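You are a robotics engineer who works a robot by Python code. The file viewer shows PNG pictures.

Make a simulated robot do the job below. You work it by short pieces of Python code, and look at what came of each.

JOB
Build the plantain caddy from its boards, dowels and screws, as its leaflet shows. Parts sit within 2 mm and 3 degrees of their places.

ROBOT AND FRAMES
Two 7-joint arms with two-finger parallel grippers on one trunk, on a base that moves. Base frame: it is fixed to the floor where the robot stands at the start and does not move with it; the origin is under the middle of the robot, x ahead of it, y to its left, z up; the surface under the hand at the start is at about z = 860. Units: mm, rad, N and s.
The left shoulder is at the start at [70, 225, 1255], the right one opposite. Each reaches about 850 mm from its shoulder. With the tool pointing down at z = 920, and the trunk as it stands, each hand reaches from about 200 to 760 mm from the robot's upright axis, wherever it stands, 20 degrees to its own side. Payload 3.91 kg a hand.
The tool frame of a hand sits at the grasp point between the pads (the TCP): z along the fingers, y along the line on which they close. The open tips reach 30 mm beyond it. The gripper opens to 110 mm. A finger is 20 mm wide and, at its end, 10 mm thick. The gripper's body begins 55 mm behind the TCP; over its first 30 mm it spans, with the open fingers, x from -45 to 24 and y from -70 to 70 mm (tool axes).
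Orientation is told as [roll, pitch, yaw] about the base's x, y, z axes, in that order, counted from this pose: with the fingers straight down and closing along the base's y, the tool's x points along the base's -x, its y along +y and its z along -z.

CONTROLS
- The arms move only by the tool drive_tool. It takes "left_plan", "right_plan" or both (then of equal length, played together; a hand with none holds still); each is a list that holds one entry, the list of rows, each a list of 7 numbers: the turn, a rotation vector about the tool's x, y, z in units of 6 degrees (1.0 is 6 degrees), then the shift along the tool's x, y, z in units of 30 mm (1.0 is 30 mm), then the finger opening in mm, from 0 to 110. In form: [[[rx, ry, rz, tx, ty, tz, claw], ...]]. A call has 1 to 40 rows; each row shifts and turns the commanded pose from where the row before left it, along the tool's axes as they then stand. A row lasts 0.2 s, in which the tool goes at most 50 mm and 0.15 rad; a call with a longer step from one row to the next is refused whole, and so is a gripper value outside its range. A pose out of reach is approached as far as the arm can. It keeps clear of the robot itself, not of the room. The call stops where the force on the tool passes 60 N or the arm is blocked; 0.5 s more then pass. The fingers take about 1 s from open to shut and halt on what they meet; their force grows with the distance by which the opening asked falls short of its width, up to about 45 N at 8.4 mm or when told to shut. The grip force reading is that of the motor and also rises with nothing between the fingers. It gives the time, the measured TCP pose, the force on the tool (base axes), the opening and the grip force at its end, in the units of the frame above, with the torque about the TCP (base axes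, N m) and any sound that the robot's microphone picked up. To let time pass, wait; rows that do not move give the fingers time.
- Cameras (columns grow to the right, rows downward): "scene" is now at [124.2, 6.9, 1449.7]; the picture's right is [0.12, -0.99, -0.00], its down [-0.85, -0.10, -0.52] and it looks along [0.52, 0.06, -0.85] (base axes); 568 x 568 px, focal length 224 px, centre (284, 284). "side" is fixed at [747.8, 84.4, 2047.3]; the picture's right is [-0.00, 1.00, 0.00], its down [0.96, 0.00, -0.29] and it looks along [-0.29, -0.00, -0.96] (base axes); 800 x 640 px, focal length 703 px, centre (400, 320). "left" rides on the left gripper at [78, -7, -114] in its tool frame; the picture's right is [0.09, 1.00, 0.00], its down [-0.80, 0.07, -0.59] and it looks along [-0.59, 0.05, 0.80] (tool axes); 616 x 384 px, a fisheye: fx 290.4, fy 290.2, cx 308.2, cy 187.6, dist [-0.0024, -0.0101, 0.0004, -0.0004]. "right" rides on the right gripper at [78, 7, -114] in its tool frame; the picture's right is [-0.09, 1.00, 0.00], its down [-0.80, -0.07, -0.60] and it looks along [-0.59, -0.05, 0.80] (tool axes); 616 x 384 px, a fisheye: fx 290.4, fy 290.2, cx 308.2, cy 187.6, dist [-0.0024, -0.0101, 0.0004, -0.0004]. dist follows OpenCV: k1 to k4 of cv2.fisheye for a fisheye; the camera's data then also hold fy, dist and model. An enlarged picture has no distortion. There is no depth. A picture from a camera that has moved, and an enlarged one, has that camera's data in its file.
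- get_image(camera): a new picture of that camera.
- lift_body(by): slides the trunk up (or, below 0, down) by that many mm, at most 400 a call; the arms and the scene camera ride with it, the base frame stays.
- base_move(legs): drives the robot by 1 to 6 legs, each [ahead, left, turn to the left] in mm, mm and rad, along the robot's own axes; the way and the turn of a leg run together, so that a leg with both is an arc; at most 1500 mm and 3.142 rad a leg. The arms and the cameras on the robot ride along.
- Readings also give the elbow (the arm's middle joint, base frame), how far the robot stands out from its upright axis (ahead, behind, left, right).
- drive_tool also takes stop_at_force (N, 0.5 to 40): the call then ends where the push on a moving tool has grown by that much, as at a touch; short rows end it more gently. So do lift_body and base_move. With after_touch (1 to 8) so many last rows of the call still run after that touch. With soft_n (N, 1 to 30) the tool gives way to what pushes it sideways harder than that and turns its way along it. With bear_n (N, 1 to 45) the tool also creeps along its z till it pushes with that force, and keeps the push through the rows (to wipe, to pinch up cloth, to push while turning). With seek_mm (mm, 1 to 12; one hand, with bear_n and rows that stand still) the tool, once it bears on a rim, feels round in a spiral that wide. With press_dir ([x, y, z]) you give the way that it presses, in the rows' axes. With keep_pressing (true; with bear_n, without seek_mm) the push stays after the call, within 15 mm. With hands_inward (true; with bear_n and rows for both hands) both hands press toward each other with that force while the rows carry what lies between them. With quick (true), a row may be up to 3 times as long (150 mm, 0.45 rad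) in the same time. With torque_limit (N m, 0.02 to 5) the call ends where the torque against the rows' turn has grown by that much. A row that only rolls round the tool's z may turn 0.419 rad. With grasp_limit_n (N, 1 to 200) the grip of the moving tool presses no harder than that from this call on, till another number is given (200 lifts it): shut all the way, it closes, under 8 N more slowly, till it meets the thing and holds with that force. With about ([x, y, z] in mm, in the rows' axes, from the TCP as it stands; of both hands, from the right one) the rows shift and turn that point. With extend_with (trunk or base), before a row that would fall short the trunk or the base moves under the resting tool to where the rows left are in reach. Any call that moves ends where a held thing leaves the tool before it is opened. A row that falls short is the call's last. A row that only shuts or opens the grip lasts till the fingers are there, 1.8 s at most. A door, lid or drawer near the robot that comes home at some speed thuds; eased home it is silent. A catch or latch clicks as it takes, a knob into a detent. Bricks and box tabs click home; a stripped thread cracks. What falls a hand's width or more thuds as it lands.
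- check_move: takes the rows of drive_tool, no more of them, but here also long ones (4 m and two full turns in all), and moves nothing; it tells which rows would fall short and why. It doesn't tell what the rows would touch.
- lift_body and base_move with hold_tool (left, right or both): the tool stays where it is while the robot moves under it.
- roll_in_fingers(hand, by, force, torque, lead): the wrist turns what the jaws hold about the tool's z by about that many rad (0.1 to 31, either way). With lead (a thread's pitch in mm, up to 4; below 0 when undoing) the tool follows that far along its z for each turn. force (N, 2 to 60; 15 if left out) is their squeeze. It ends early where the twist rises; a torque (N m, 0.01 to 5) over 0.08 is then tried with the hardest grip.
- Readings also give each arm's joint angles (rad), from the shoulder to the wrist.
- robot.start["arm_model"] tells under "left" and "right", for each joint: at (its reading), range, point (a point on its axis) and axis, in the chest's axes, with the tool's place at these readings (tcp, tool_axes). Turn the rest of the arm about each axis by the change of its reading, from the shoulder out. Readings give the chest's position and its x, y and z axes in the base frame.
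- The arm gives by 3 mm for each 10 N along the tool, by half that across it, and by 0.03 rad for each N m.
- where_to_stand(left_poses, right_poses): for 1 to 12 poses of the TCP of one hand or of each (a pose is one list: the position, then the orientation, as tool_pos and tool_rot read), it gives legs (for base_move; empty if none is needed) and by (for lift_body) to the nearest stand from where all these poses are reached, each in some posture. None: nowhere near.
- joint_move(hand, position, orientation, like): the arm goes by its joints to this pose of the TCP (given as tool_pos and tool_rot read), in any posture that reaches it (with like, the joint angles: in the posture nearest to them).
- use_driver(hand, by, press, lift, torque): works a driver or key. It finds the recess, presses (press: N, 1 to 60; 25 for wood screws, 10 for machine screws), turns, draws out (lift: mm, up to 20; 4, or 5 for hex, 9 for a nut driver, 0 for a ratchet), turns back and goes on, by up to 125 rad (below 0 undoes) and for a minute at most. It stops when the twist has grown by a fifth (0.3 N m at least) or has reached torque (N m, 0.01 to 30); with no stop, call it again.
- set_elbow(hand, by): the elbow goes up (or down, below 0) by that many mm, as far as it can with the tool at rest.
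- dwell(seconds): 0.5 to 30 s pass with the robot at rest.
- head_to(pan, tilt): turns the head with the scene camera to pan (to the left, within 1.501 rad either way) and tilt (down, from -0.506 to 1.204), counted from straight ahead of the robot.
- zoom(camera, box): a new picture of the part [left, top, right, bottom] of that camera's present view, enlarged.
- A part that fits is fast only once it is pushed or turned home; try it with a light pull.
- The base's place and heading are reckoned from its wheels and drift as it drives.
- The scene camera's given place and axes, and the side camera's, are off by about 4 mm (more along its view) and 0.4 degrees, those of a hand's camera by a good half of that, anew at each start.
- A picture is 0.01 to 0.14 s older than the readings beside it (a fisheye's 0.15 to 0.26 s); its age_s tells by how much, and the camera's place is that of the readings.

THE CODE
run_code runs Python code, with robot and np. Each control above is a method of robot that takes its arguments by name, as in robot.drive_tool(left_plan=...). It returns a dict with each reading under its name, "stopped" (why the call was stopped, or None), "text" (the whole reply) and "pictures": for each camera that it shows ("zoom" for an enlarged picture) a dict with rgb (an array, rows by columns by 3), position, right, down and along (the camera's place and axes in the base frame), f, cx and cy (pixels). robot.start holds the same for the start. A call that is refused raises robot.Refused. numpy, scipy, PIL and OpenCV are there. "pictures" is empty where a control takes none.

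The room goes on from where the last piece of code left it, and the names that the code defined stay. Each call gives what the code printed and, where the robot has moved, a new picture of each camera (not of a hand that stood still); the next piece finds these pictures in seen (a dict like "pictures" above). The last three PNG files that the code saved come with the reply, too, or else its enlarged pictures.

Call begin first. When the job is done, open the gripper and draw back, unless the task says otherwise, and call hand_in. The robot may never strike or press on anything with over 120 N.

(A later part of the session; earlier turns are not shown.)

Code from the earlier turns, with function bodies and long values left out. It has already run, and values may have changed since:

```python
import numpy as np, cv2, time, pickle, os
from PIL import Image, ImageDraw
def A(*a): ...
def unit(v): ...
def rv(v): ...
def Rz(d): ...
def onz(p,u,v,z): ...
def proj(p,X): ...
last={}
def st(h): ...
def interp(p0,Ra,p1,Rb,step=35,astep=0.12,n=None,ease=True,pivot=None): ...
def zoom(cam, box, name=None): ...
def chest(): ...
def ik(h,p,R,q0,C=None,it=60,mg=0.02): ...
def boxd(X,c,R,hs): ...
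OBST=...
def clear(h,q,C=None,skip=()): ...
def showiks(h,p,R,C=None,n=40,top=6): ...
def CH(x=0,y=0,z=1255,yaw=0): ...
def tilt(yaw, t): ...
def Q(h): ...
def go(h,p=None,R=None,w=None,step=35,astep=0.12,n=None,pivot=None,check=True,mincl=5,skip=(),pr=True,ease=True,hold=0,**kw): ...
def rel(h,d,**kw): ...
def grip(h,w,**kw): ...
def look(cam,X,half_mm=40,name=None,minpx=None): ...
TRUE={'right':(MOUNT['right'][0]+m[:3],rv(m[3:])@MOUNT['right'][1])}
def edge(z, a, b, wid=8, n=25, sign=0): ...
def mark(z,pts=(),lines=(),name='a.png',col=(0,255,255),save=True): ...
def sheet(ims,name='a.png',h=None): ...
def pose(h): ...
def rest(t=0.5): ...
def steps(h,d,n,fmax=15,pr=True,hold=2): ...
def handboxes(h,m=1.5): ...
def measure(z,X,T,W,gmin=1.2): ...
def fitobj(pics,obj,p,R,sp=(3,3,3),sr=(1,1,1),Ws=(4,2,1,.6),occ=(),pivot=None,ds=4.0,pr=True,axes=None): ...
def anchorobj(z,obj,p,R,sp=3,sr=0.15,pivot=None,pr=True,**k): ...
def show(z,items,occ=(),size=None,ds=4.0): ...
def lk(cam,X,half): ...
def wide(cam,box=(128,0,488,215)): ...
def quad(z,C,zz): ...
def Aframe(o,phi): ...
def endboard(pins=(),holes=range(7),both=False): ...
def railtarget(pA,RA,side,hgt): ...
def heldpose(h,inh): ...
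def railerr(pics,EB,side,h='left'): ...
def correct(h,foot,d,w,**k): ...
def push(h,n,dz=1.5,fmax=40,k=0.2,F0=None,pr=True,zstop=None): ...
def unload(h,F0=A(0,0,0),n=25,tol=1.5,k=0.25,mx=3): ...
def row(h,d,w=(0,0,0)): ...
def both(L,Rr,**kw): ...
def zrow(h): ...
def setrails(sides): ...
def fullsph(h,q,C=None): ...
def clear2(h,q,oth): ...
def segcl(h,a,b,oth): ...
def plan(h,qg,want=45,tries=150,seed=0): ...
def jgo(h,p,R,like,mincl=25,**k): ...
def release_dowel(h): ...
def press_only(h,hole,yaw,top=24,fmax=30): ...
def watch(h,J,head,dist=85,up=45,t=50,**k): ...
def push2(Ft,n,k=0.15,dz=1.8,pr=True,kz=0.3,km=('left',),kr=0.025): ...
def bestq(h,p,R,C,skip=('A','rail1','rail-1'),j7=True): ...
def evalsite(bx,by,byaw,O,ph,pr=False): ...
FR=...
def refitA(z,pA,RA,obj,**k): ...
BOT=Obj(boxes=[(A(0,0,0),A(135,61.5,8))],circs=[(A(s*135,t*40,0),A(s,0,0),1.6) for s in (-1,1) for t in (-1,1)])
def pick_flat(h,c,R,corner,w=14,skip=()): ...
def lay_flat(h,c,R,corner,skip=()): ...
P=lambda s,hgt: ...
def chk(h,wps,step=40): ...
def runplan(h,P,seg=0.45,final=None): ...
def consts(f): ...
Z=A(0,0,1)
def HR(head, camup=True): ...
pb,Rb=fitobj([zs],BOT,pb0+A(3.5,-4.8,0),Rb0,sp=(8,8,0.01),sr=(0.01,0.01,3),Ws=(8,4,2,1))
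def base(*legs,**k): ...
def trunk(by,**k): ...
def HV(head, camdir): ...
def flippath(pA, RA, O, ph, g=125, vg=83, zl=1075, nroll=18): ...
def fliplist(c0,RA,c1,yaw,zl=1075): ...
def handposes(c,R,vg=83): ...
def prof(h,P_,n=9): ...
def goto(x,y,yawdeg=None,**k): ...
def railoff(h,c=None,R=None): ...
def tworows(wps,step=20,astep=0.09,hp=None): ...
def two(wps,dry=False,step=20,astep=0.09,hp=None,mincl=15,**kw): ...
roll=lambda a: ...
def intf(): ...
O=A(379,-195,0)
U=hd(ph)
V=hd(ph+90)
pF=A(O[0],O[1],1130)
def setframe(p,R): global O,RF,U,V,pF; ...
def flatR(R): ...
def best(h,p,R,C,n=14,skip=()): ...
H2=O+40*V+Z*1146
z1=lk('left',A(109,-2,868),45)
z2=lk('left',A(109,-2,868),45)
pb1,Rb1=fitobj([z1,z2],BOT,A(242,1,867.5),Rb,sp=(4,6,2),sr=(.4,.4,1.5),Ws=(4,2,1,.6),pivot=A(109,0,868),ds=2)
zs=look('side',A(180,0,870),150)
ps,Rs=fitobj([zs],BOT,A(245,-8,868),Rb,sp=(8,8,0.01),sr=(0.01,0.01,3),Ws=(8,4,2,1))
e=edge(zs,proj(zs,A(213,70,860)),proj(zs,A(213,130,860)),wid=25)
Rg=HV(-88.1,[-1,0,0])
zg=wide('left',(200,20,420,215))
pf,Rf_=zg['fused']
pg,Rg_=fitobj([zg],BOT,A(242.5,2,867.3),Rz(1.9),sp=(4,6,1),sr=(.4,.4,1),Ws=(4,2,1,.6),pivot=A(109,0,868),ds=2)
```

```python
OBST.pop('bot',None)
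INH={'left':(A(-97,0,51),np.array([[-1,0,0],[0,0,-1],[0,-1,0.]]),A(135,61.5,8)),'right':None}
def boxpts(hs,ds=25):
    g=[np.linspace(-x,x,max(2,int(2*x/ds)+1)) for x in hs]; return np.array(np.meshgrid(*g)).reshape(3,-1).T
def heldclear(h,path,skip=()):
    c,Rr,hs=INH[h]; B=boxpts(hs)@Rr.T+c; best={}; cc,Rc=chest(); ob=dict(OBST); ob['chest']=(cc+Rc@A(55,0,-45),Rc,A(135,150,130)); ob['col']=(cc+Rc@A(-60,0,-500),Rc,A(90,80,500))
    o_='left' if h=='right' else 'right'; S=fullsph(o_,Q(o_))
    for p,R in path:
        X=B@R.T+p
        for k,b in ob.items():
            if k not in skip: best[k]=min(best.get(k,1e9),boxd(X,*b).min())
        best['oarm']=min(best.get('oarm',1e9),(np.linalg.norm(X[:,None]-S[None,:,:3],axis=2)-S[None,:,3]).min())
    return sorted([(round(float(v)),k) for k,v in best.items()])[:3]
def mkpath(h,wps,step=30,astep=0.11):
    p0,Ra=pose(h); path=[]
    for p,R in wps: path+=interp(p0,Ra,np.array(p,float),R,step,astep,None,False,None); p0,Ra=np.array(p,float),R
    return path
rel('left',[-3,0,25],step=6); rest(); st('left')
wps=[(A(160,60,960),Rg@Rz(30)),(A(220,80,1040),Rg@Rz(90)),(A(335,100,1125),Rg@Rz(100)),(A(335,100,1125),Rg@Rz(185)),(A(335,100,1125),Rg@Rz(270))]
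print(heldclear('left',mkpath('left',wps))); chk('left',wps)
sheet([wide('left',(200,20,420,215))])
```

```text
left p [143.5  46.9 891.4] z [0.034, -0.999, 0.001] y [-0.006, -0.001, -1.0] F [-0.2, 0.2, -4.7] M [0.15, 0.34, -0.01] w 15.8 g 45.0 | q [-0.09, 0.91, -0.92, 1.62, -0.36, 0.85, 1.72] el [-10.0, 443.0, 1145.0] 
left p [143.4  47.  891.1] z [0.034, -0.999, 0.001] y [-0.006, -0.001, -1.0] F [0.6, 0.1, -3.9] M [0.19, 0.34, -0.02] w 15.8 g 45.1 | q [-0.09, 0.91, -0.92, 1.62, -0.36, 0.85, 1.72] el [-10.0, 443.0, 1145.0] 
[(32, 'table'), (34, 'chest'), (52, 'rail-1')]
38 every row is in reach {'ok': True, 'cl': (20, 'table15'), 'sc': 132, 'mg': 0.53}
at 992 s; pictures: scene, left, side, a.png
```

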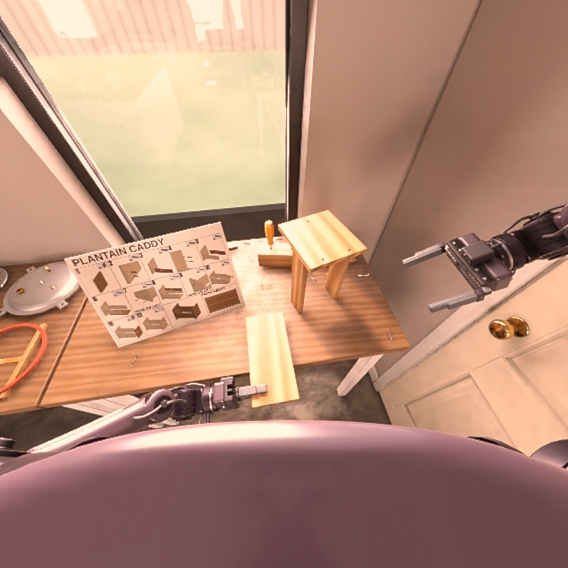

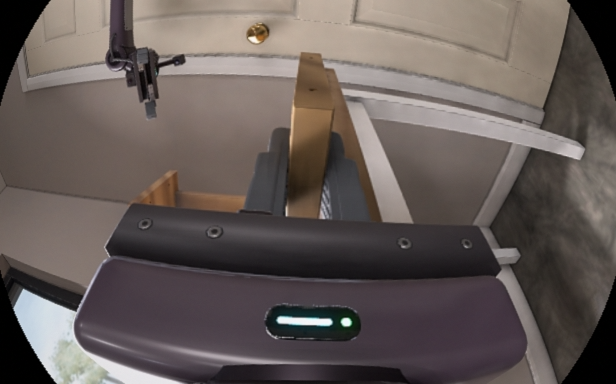

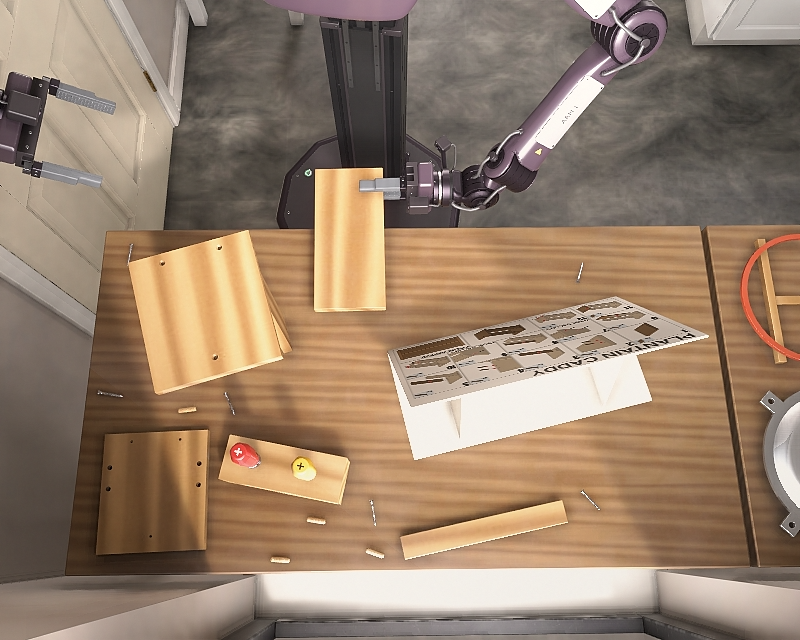

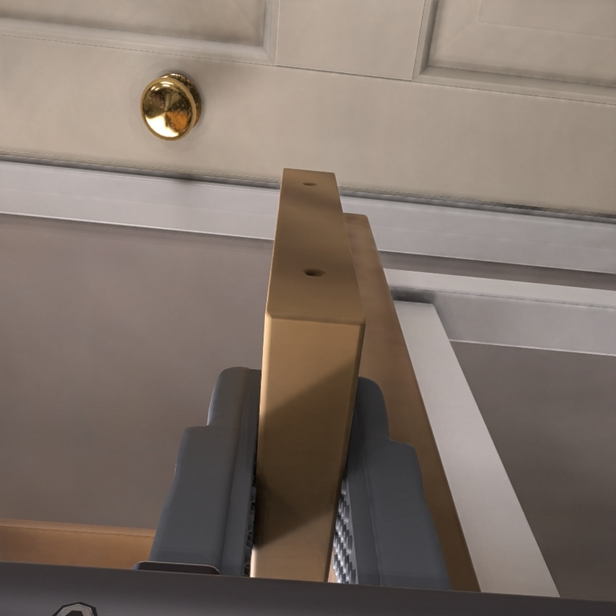

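```python
for p,R in wps:
    go('left',p,R,step=25,astep=0.1,pr=False); assert not last['stopped']
rest(); st('left')
zg=wide('left',(200,20,420,215)); pf,Rf_=zg['fused']
pg,Rg_=fitobj([zg],BOT,pf+Rf_@INH['left'][0],Rf_@INH['left'][1],sp=(3,3,3),sr=(1,1,1),Ws=(3,1.5,.6),pivot=pf,ds=2)
sheet([show(zg,[(BOT,pg,Rg_)],ds=2)]); print(Rf_.T@(pg-pf), Rf_.T@Rg_)
```

```text
left p [ 334.2  100.9 1126.4] z [0.031, -1.0, 0.004] y [-0.999, -0.031, -0.008] F [0.0, 0.7, -2.2] M [0.16, 0.0, 0.04] w 15.8 g 44.6 | q [0.65, 1.31, -1.16, 1.87, -0.03, 0.9, -2.14] el [64.0, 492.0, 1272.0] 
fit n [195] in 0.91 d [-0.09  1.53  0.16] rot [-0.27 -0.07  0.07] sd [0.14 0.39 0.12] [0.06 0.24 0.04]
[-96.59  -0.13  49.92] [[-1. -0.  0.]
 [-0.  0. -1.]
 [ 0. -1. -0.]]
at 1007 s; pictures: scene, left, side, a.png
```

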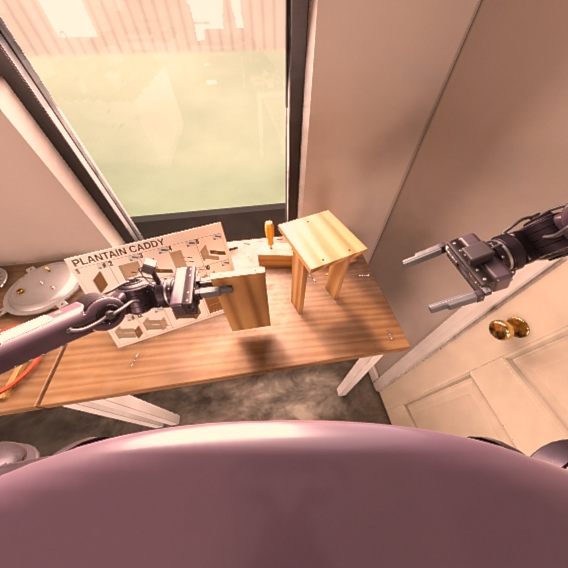

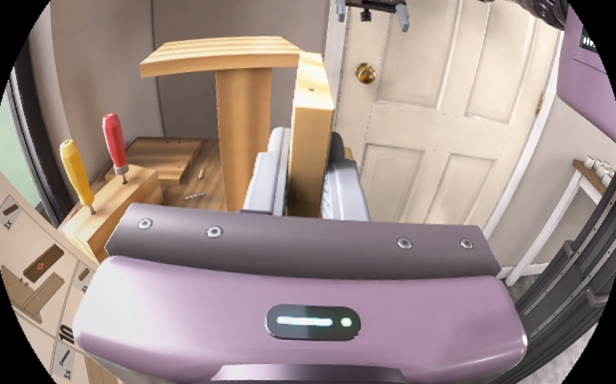

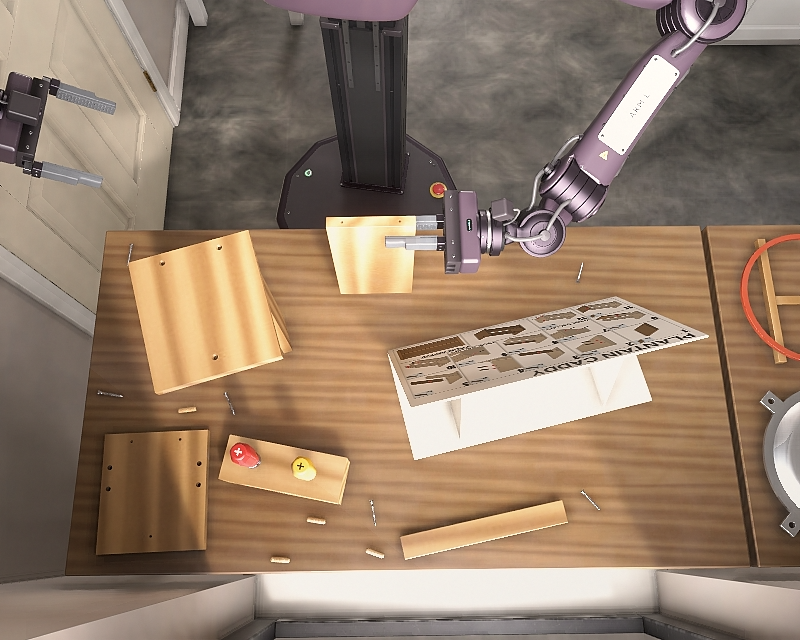

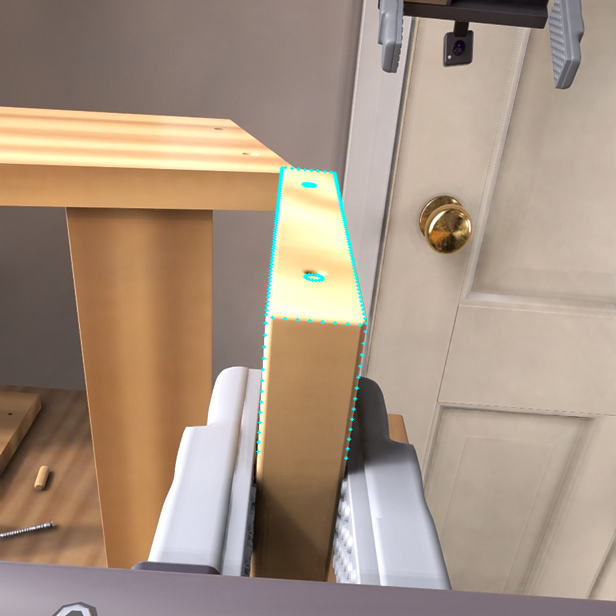

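```python
C=CH(25,-25,1443,-3)
def viewpose(H,hdg,t,hgt=185,h='right'):
    R=tilt(hdg,t)@Rz(180); return H+Z*hgt-R@TRUE[h][0],R
for hdg in (0,30,60,90,120):
    for t in (15,28):
        p,R=viewpose(H2,hdg,t); print(hdg,t,p,best('right',p,R,C,n=14))
print(Q('right'))
R=tilt(-5,35)@Rz(180); showiks('right',A(262,-397,869)-R[:,2]*22,R,C,top=8)
```

```text
0 15 [ 320.43 -151.22 1199.68] None
0 28 [ 351.16 -151.22 1192.54] None
30 15 [ 323.53 -175.4  1199.68] None
30 28 [ 350.15 -160.03 1192.54] None
60 15 [ 338.31 -194.78 1199.68] None
60 28 [ 353.68 -168.16 1192.54] (0.02, [0.61, 1.08, -0.6, 2.49, -1.44, -0.22, -1.53], (74, 'wallR5'), 51)
90 15 [ 360.8  -204.18 1199.68] (0.16, [2.18, 1.04, -2.21, 2.36, -1.04, 0.24, -1.91], (81, 'wallR5'), 80)
90 28 [ 360.8  -173.44 1192.54] (0.06, [2.32, 1.03, -2.51, 2.36, -0.68, 0.28, -1.94], (81, 'wallR5'), 76)
120 15 [ 384.97 -201.07 1199.68] (0.04, [1.63, 0.97, -1.59, 2.13, -1.43, 0.26, -2.54], (92, 'wallR5'), 122)
120 28 [ 369.6  -174.45 1192.54] (0.2, [1.59, 1.02, -1.64, 2.11, -1.26, 0.41, -2.57], (82, 'A19'), 114)
[ 2.12  1.46 -2.08  1.76 -1.26  1.07  0.39]
  q [-0.1, 1.31, -1.41, 1.84, 0.61, -0.44, -1.87] mg 0.67 el [63.0, -536.0, 1349.0] (54, 'wallR5') 234
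  q [-0.54, 1.25, -0.87, 1.85, 0.51, -0.39, -1.98] mg 0.61 el [24.0, -529.0, 1343.0] (61, 'wallR5') 231
  q [-0.83, 1.1, -0.47, 1.86, 0.38, -0.35, -2.11] mg 0.32 el [-24.0, -510.0, 1333.0] (63, 'table19') 225
  q [2.69, 1.87, 2.16, 1.85, 0.54, -0.41, -1.95] mg 0.28 el [33.0, -531.0, 1345.0] (59, 'wallR5') 232
  q [-0.99, 0.61, 0.03, 1.87, -0.0, -0.29, -2.5] mg 0.16 el [-119.0, -414.0, 1291.0] (63, 'table19') 179
  q [2.88, 1.84, 1.92, 1.84, 0.58, -0.43, -1.9] mg 0.08 el [51.0, -535.0, 1347.0] (55, 'wallR5') 233
  q [-0.87, 0.08, 0.4, 1.86, -0.41, -0.36, -2.92] mg 0.08 el [-134.0, -272.0, 1237.0] (63, 'table19') 66
  q [0.85, 1.2, -2.54, 1.82, 0.8, -0.56, -1.64] mg 0.03 el [148.0, -531.0, 1353.0] (59, 'wallR5') 239
at 1007 s; pictures: none, as the robot has not moved
```

```python
trunk(97,hold_tool='left'); st('left')
cc,Rc=chest(); C=CH(25,-25,1443,-3)
def tonow(p,R,C):
    cc,Rc=chest(); M=Rc@C[1].T; return cc+M@(np.array(p,float)-C[0]),M@R
pv,Rv=tonow(A(385,-255,1255),tilt(110,28)@Rz(180),C); print(pv)
q2,ok=ik('right',pv,Rv,A(1.9,1.0,-1.9,2.1,-1.2,0.45,-2.3)); print(ok,q2); prof('right',[q2],7)
assert ok and segcl('right',Q('right'),q2,fullsph('left',Q('left')))[0]>35
runplan('right',[q2],final=(pv,Rv))
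```

```text
chest [-129.5, 3.6, 1438.0] None
left p [ 334.1  100.8 1125.6] z [0.03, -1.0, 0.005] y [-1.0, -0.03, -0.008] F [0.0, -0.7, -4.4] M [0.16, 0.01, 0.04] w 15.8 g 45.1 | q [0.64, 1.15, -1.33, 1.64, 0.02, 0.98, -2.28] el [86.0, 470.0, 1330.0] 
[ 205.96 -253.07 1248.58]
True [ 2.02  1.22 -1.9   2.1  -1.32  0.61 -2.6 ]
   [229, -338, 1299] el [-85, -527, 1456] 63 wallR5
   [226, -321, 1290] el [-74, -526, 1462] 64 wallR5
   [223, -304, 1281] el [-63, -525, 1467] 65 wallR5
   [219, -290, 1272] el [-53, -523, 1472] 67 wallR5
   [215, -276, 1264] el [-41, -520, 1476] 70 wallR5
   [211, -264, 1256] el [-30, -518, 1481] 72 wallR5
   [206, -253, 1249] el [-19, -514, 1484] 76 wallR5
right p [ 205.8 -251.7 1248.8] z [-0.134, 0.455, -0.88] y [0.963, 0.269, -0.007] F [-0.7, -0.3, -0.2] M [0.04, -0.01, -0.02] w 104.9 g 0.0 | q [2.02, 1.23, -1.9, 2.11, -1.32, 0.61, -2.59] el [-22.0, -516.0, 1484.0]
at 1015 s; pictures: scene, right, left, side
```

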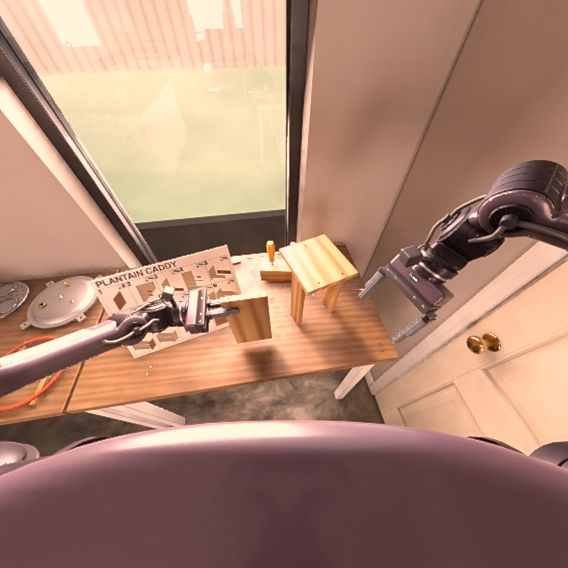

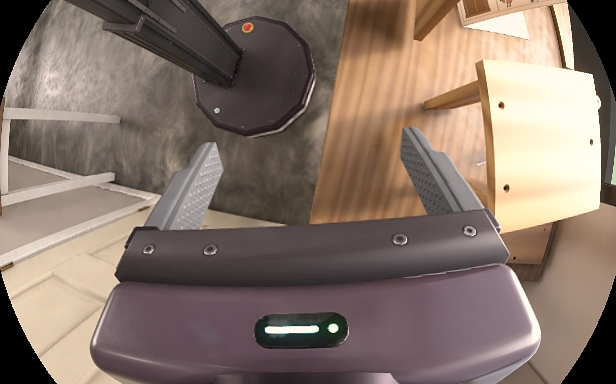

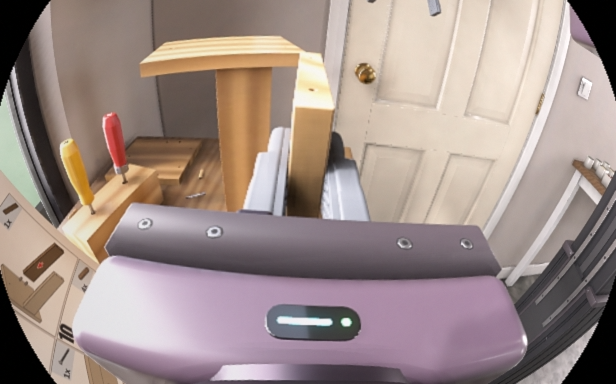

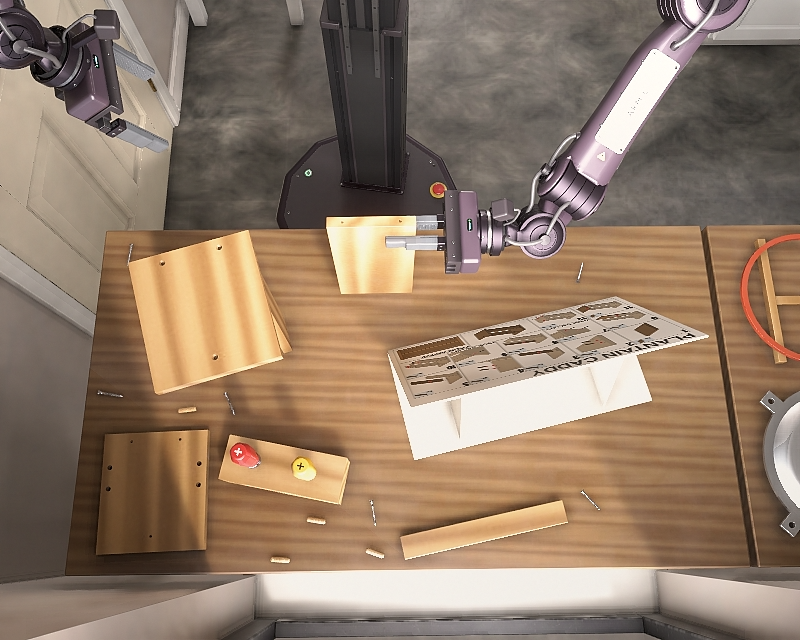

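```python
go('left',A(315,40,1122),HV(-76,Z),pr=False)
goto(30,-22,-3,hold_tool='left'); st('left'); st('right'); print(clear('right',Q('right')),clear('left',Q('left')),last['trunk travel left (down, up)'])
zr=wide('right',(150,0,470,215))
p1,R1=fitobj([zr],FR,pF,RF,sp=(8,8,1),sr=(.2,.2,1.5),Ws=(10,6,3,1.5,.6),pivot=pF+58*U); print(p1,np.degrees(np.arctan2(R1[1,0],R1[0,0])))
sheet([show(zr,[(FR,p1,R1)])])
```

```text
base [30.8, -22.5, -0.063] chest [33.4, -25.1, 1438.7] None
left p [ 312.7   37.8 1120.2] z [0.234, -0.972, -0.001] y [-0.972, -0.234, -0.001] F [0.3, 0.6, -4.0] M [0.16, 0.09, 0.0] w 15.8 g 45.0 | q [0.28, 1.32, -1.46, 2.15, 0.3, 0.61, -2.57] el [158.0, 477.0, 1348.0] 
right p [ 386.3 -259.2 1249.4] z [-0.161, 0.446, -0.88] y [0.943, 0.334, -0.004] F [0.8, 0.0, 0.6] M [0.01, -0.01, -0.02] w 104.9 g 0.1 | q [2.02, 1.23, -1.9, 2.11, -1.32, 0.61, -2.59] el [180.0, -538.0, 1485.0] 
(55, 'wallR5') (169, 'leaf16') [-934.0, 6.0]
fit n [157] in 0.73 d [-2.02 -3.41  0.5 ] rot [0.19 0.12 0.05] sd [0.04 0.04 0.15] [0.16 0.09 0.03]
[ 376.99 -199.16 1130.56] 17.376302682552524
at 1021 s; pictures: scene, right, left, side, a.png
```

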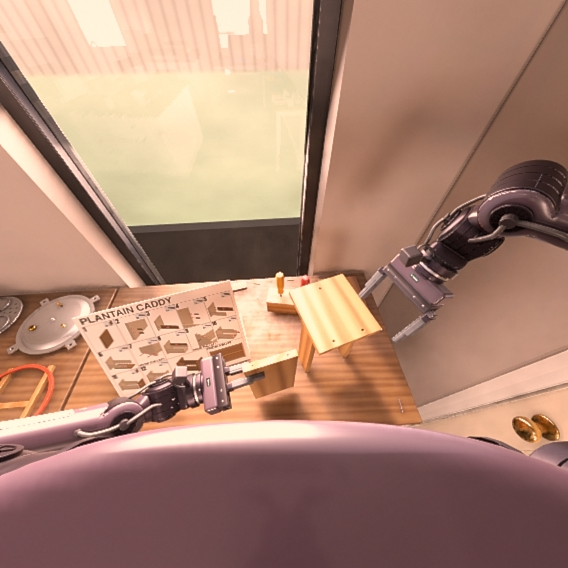

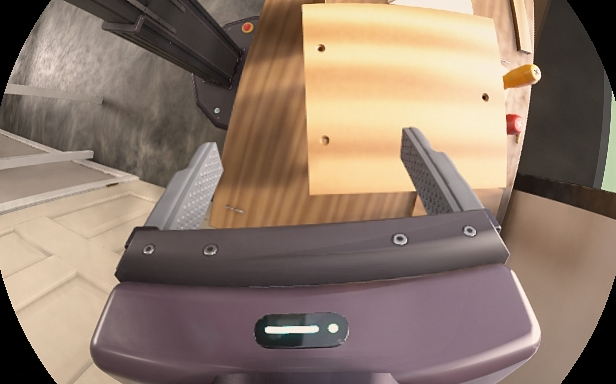

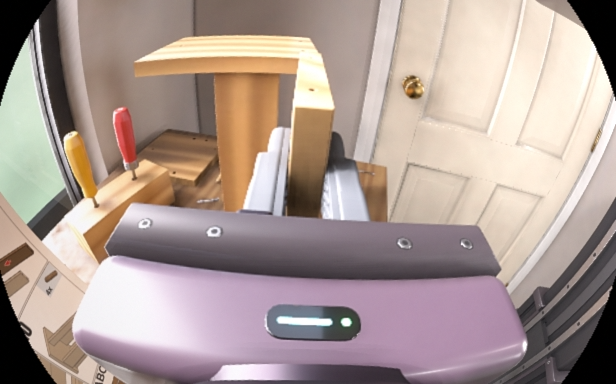

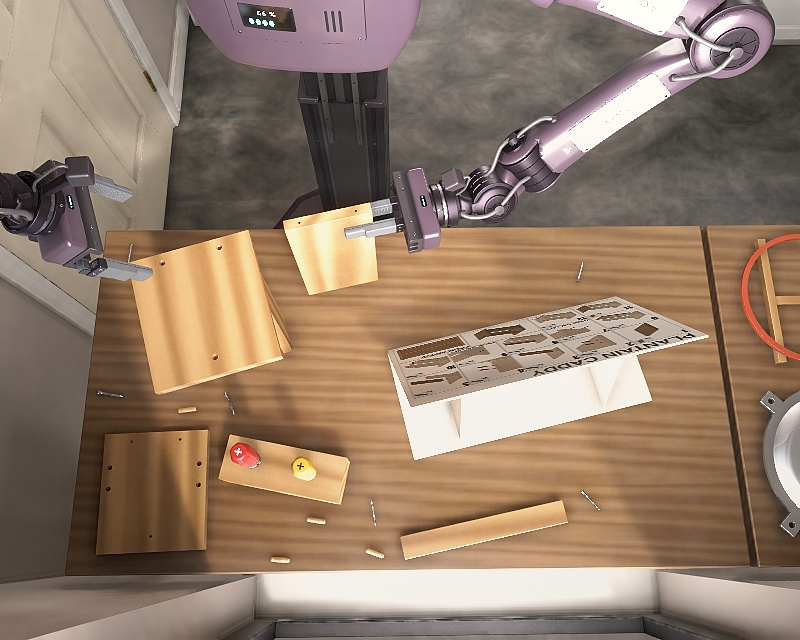

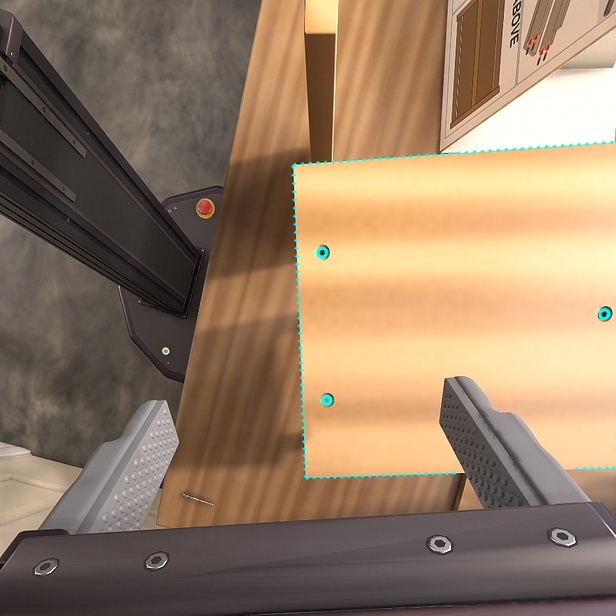

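```python
FR.circs=[(c,n,(4.2 if (c[2]==-16) else r)) for c,n,r in FR.circs]
setframe(A(377,-199.2,1130),flatR(R1)); ph=np.degrees(np.arctan2(U[1],U[0]))
TOP=A(38.4,0,50)
def bp(u,v,dz,lean=0,pitch=0,yaw=0,top=None):
    R=rv(V*np.radians(lean))@rv(U*np.radians(pitch))@HV(ph-90+yaw,Z); return O+u*U+v*V+Z*(1130+dz)-R@(TOP if top is None else top),R
wps=[bp(-55,60,25),bp(-45,0,10)]
print(heldclear('left',mkpath('left',wps))); chk('left',wps)
for p,R in wps: go('left',p,R,step=20,pr=False,hold=1)
go('left',*bp(-40,0,4),step=5,hold=2); 
steps('left',[0,0,-1.0],8,fmax=99,pr=False) if False else None
for i in range(8):
    steps('left',[0,0,-1.0],1,fmax=99)
    if last['left_force'][2]>-1: break
rest(0.6); st('left')
zr=wide('right',(200,0,420,200)); pf,Rf_=pose('left'); pB_,RB_=pf+Rf_@A(-96.6,0,50),Rf_@INH['left'][1]
p1,R1=fitobj([zr],FR,pF,RF,sp=(2,2,1),sr=(.2,.2,.5),pivot=pF,occ=BOT.wboxes(pB_,RB_)); p2,R2=fitobj([zr],BOT,pB_,RB_,sp=(3,3,1),sr=(.5,.5,1),pivot=pf+Rf_@TOP,occ=FR.wboxes(pF,RF),ds=2)
sheet([show(zr,[(FR,p1,R1),(BOT,p2,R2)])]); print('top in frame',R1.T@(p2-135*R2[:,0]-p1),R1.T@R2)
```

```text
[(0, 'A'), (9, 'table'), (37, 'rail-1')]
6 every row is in reach {'ok': True, 'cl': (25, 'A16'), 'sc': 51, 'mg': 0.24}
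  >> heard: thud
left p [ 324.5 -163.5 1098.4] z [0.299, -0.954, 0.002] y [-0.954, -0.299, 0.007] F [-1.4, 0.0, -3.3] M [0.17, 0.32, -0.18] w 15.8 g 45.1 | q [0.29, 0.65, -1.46, 1.92, 0.26, 0.17, -2.73] el [196.0, 354.0, 1200.0] 
0 [ 324.3 -163.6 1097.9] [-1.7  0.  -2.6] [0.15, 0.2, -0.12] 15.8
0 [ 324.8 -164.3 1095.4] [-1.1  1.2 -3.7] [0.27, 0.27, -0.15] 15.8
0 [ 324.5 -163.6 1094.2] [-1.2  0.8 -3.7] [0.25, 0.26, -0.13] 15.8
0 [ 325.2 -164.6 1093.5] [-0.6  0.2 -3.2] [0.16, 0.18, -0.1] 15.8
0 [ 324.2 -164.1 1092.6] [-0.8  0.4 -4. ] [0.19, 0.16, -0.02] 15.8
0 [ 324.9 -162.8 1090.7] [-0.4  0.3 -3.2] [0.19, 0.19, -0.07] 15.8
0 [ 324.9 -163.4 1090.9] [ 0.5  0.7 -3.8] [0.16, 0.16, -0.08] 15.8
0 [ 324.8 -163.4 1090.5] [-0.2  0.7 -2.4] [0.22, 0.17, -0.05] 15.8
left p [ 324.8 -163.5 1090.5] z [0.298, -0.955, 0.005] y [-0.955, -0.298, 0.001] F [-0.1, 0.6, -1.4] M [0.19, 0.17, -0.04] w 15.8 g 44.6 | q [0.28, 0.64, -1.46, 1.89, 0.26, 0.2, -2.74] el [194.0, 356.0, 1197.0] 
fit n [72] in 0.36 d [-0.36  0.89  0.8 ] rot [ 0.01  0.1  -1.33] sd [0.09 0.12 0.31] [0.18 0.17 0.08]
fit n [380] in 0.64 d [0.18 1.4  0.38] rot [ 0.24  0.29 -0.06] sd [0.04 0.04 0.17] [0.03 0.01 0.04]
top in frame [-38.48   0.74   1.34] [[-0.   -0.02  1.  ]
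 [ 0.   -1.   -0.02]
 [ 1.   -0.    0.  ]]
at 1033 s; pictures: scene, left, side, a.png
```

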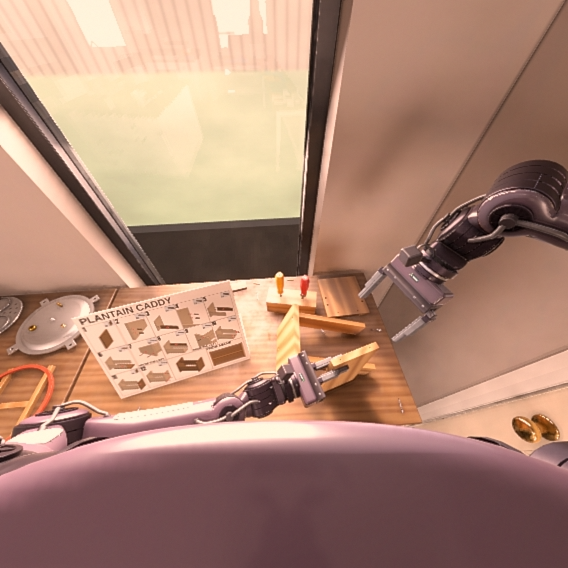

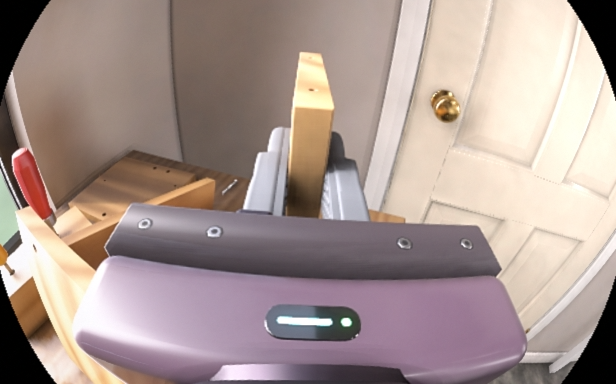

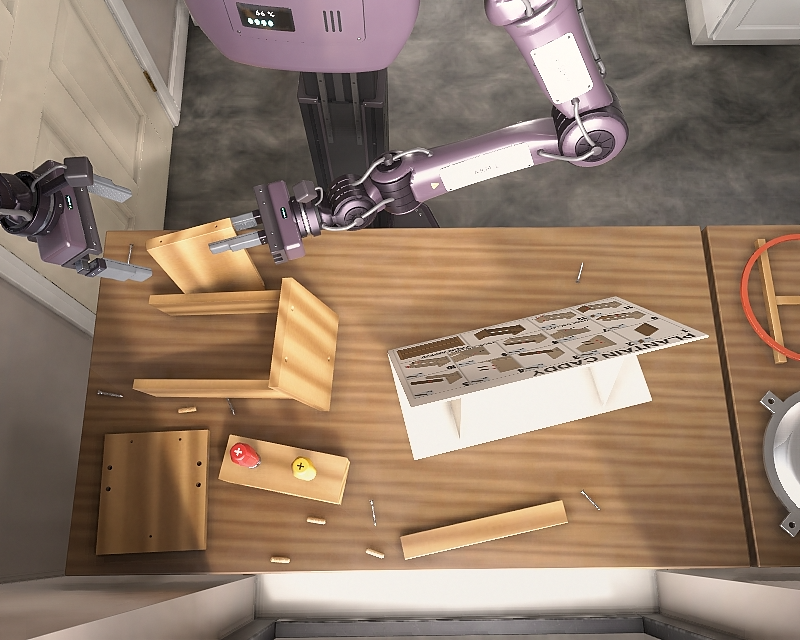

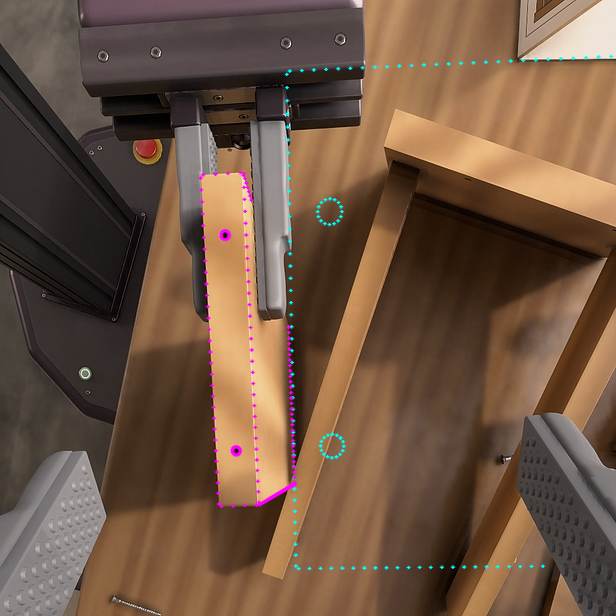

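```python
zs=look('side',A(480,-200,900),260); zr=wide('right',(200,0,600,300)); zsc=zoom('scene',[240,250,440,450])
Image.fromarray(zs['rgb']).resize((1200,960)).save('a.png'); Image.fromarray(zr['rgb']).resize((1000,1000)).save('b.png'); Image.fromarray(zsc['rgb']).resize((1000,1000)).save('c.png')
```

```text
at 1033 s; pictures: a.png, b.png, c.png
```

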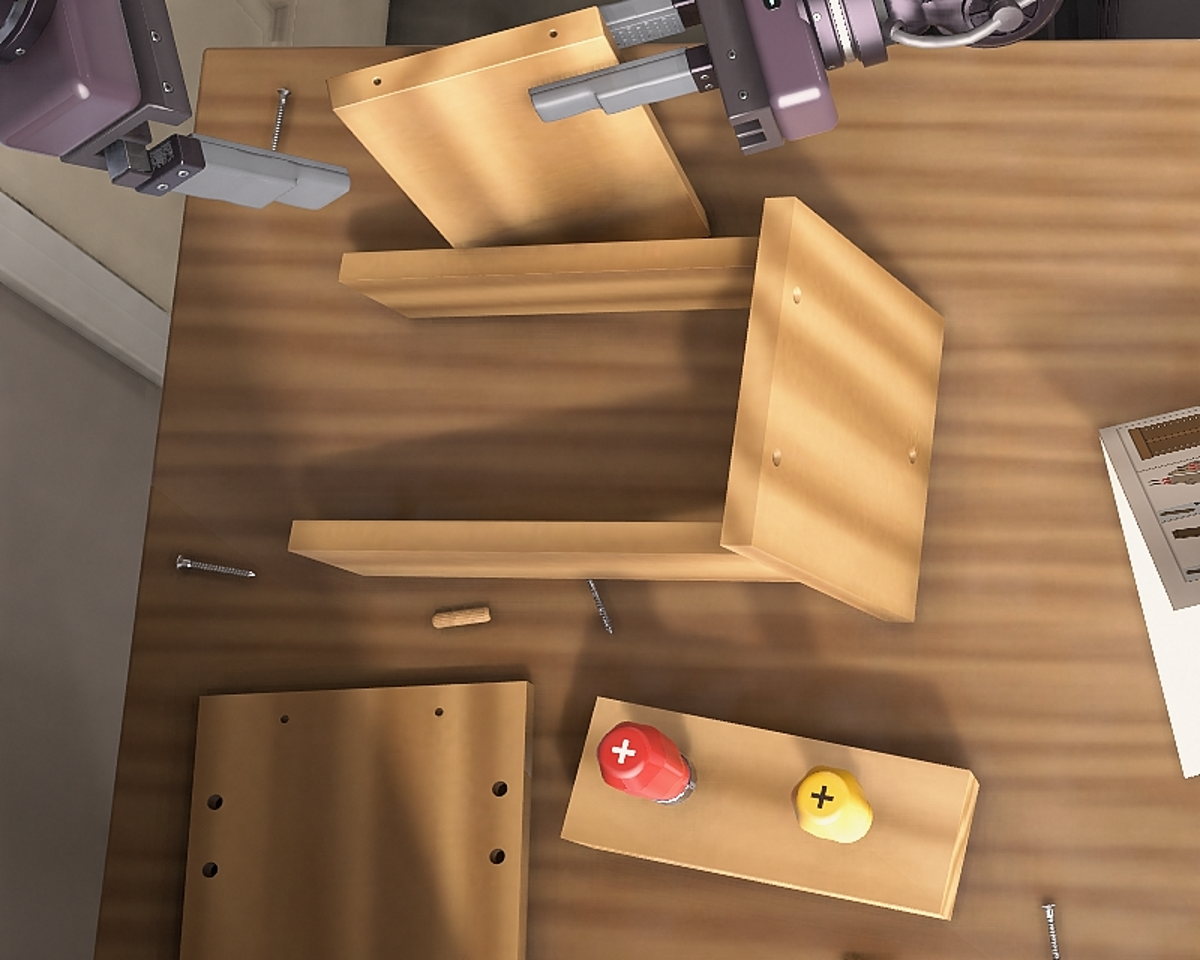

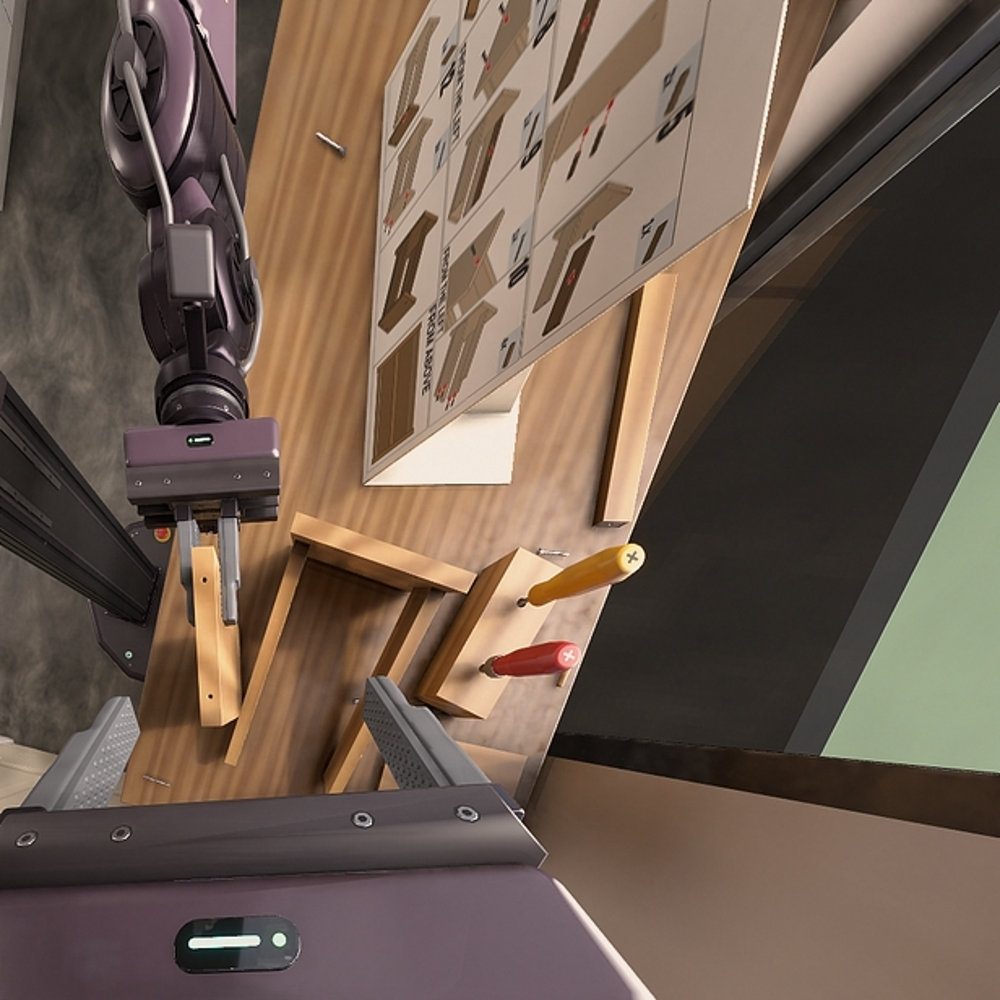

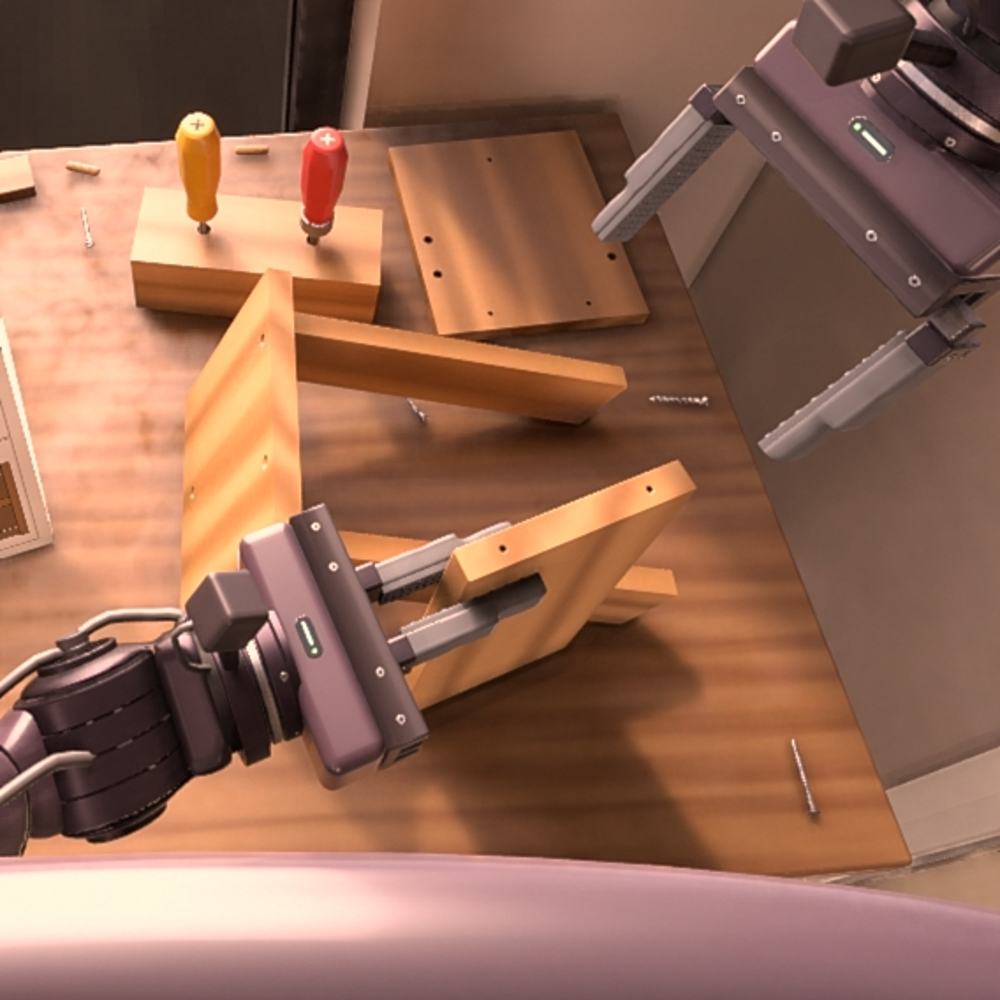

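```python
s=zs['rgb'].shape[1]/1200
Pn=onz(zs,943*s,320*s,865); Pf=onz(zs,915*s,622*s,865); print(Pn,Pf,np.linalg.norm(Pf-Pn))
vx=unit(Pf-Pn); th=np.arctan2(86,270); hdir=np.cross(vx,Z); hdir*=-np.sign(hdir[1])
n_=hdir*np.cos(th)-Z*np.sin(th); u_=-Z*np.cos(th)-hdir*np.sin(th); v_=np.cross(n_,u_); R_=np.array([u_,v_,n_]).T
p_=(Pn+Pf)/2-R_@A(176,0,-16); print(p_,R_)
pf,Rf_=pose('left'); ob=BOT.wboxes(pf+Rf_@A(-96.6,0,50),Rf_@INH['left'][1]); zs['occ']=handboxes('left')+handboxes('right')
ps,Rs=fitobj([zs],FR,p_,R_,sp=(5,5,1),sr=(2,2,2),Ws=(6,3,1.5,.8),occ=ob)
zr=wide('right',(330,100,510,230))
p1,R1=fitobj([zr],FR,ps+A(-4,4,0),Rs,sp=(5,5,1),sr=(1,1,1),Ws=(6,3,1.5,.8),occ=ob); print(ps,p1,R1)
sheet([show(zs,[(FR,ps,Rs)],occ=ob),show(zr,[(FR,p1,R1)],occ=ob)])
def gate(h,wps,mn=8,skip=('table',),tab=3):
    path=mkpath(h,wps,step=6,astep=0.04); hc=heldclear(h,path,skip=skip); assert hc[0][0]>=mn,('held clearance',hc)
    c,Rr,hs=INH[h]; B=boxpts(hs,1000)@Rr.T+c; zm=min((B@R.T+p)[:,2].min() for p,R in path); assert zm>=860+tab,('table',zm)
    return hc,round(zm)
def carry(h,wps,mn=8,skip=('table',),tab=3,step=20,astep=0.1,gskip=(),**k):
    print('gate',gate(h,wps,mn,skip,tab))
    for p,R in wps:
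        r=go(h,p,R,step=step,astep=astep,pr=False,skip=gskip,**k); assert not r['stopped'] and 'thud' not in r['text'],r['text']
    st(h)
```

```text
[380.31 -25.63 865.  ] [548.47 -35.54 865.  ] 168.44766603295216
[ 460.35  -99.12 1027.84] [[ 0.02  1.   -0.06]
 [ 0.3  -0.06 -0.95]
 [-0.95  0.   -0.3 ]]
fit n [725] in 0.68 d [-2.38  0.39 -4.52] rot [-0.17 -0.09 -0.58] sd [0.06 0.04 0.2 ] [0.01 0.02 0.01]
fit n [244] in 0.73 d [3.91 0.2  2.04] rot [-0.26  0.22  0.01] sd [0.1  0.12 0.2 ] [0.03 0.04 0.03]
[ 457.98  -98.74 1023.33] [ 457.89  -94.53 1025.37] [[ 0.02  1.   -0.07]
 [ 0.3  -0.07 -0.95]
 [-0.96 -0.   -0.3 ]]
at 1033 s; pictures: a.png
```

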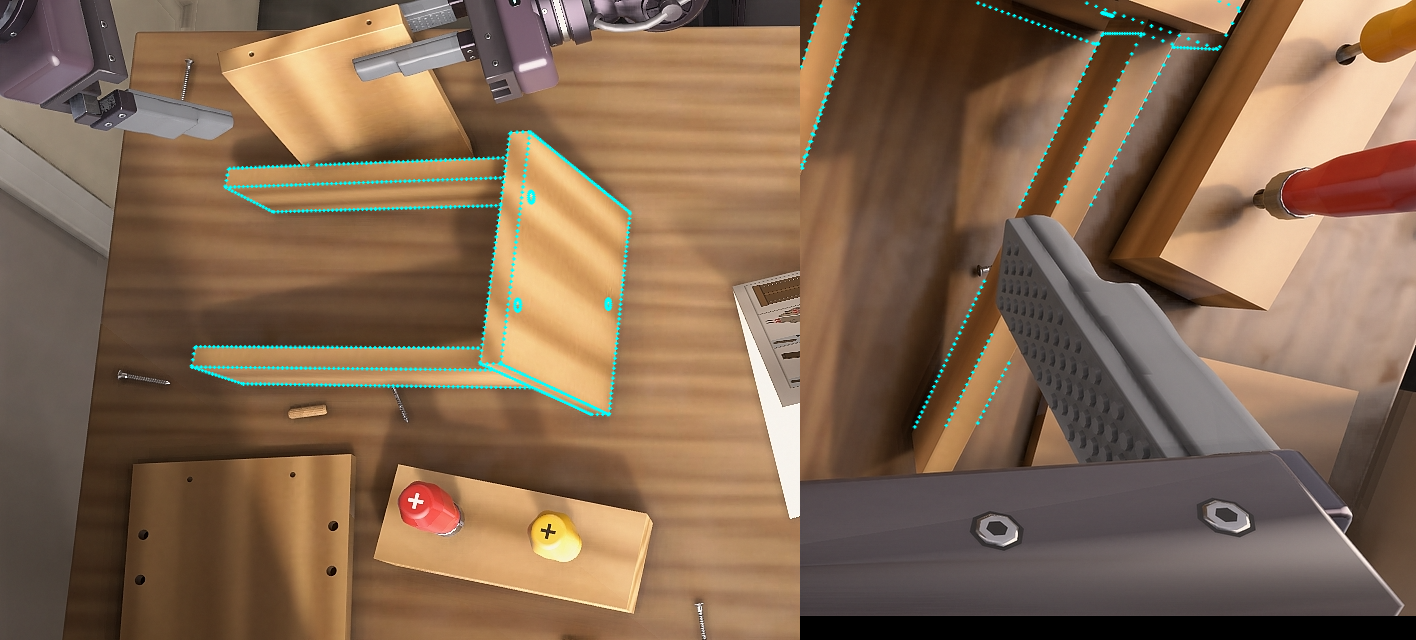

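```python
hv=unit(A(R1[0,1],R1[1,1],0)); hdir=np.cross(hv,Z); hdir*=-np.sign(hdir[1])
n_=hdir*np.cos(th)-Z*np.sin(th); u_=-Z*np.cos(th)-hdir*np.sin(th); RT=np.array([u_,np.cross(n_,u_),n_]).T
pT=A(457.5,-95,860+176*np.cos(th))
def setobst(p,R):
    for k,(c,hs) in zip(('A','rail1','rail-1'),FR.boxes): OBST[k]=(p+R@c,R,hs)
setobst(pT,RT); O0,U0s,V0s=O.copy(),U.copy(),V.copy()
HP_={'left':boxpts(A(135,61.5,8),12)@INH['left'][1].T+A(-96.6,0,50),'right':None}
def heldclear(h,path,skip=()):
    B=HP_[h]; best={}; cc,Rc=chest(); ob=dict(OBST); ob['chest']=(cc+Rc@A(55,0,-45),Rc,A(135,150,130)); ob['col']=(cc+Rc@A(-60,0,-500),Rc,A(90,80,500))
    o_='left' if h=='right' else 'right'; S=fullsph(o_,Q(o_))
    if HP_[o_] is not None:
        po,Ro=pose(o_); Y=HP_[o_][::3]@Ro.T+po; S=np.vstack([S,np.c_[Y,np.full(len(Y),10.)]])
    for p,R in path:
        X=B@R.T+p
        for k,b in ob.items():
            if k not in skip: best[k]=min(best.get(k,1e9),boxd(X,*b).min())
        best['oarm']=min(best.get('oarm',1e9),(np.linalg.norm(X[::3,None]-S[None,:,:3],axis=2)-S[None,:,3]).min())
    return sorted([(round(float(v)),k) for k,v in best.items()])[:3]
def gate(h,wps,mn=8,skip=('table',),tab=3):
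    path=mkpath(h,wps,step=6,astep=0.04); hc=heldclear(h,path,skip=skip); assert hc[0][0]>=mn,('held clearance',hc)
    zm=min((HP_[h]@R.T+p)[:,2].min() for p,R in path); assert zm>=860+tab,('table',zm)
    return hc,round(zm)
print(heldclear('left',[pose('left')],skip=('table',)))
rel('left',[-4,0,6],pr=False,step=4); rel('left',[-35,0,15],step=10)
carry('left',[(A(255,-120,1125),HV(-85,Z)),(A(255,60,1130),HV(-88,Z))],mn=15)
```

```text
[(-1, 'rail-1'), (72, 'A'), (92, 'oarm')]
left p [ 285.8 -162.  1109.4] z [0.302, -0.953, 0.005] y [-0.953, -0.302, -0.001] F [0.4, 0.1, -4.3] M [0.17, 0.07, 0.0] w 15.8 g 45.2 | q [0.23, 0.67, -1.51, 2.01, 0.31, 0.14, -2.82] el [180.0, 363.0, 1202.0] 
gate ([(42, 'rail-1'), (70, 'oarm'), (96, 'chest')], 879)
left p [ 255.    59.8 1129.5] z [0.039, -0.999, -0.0] y [-0.999, -0.039, 0.004] F [0.0, 0.1, -4.3] M [0.18, 0.02, -0.02] w 15.8 g 45.2 | q [0.3, 1.44, -1.5, 2.2, 0.12, 0.77, -2.69] el [151.0, 487.0, 1383.0]
at 1040 s; pictures: scene, left, side
```

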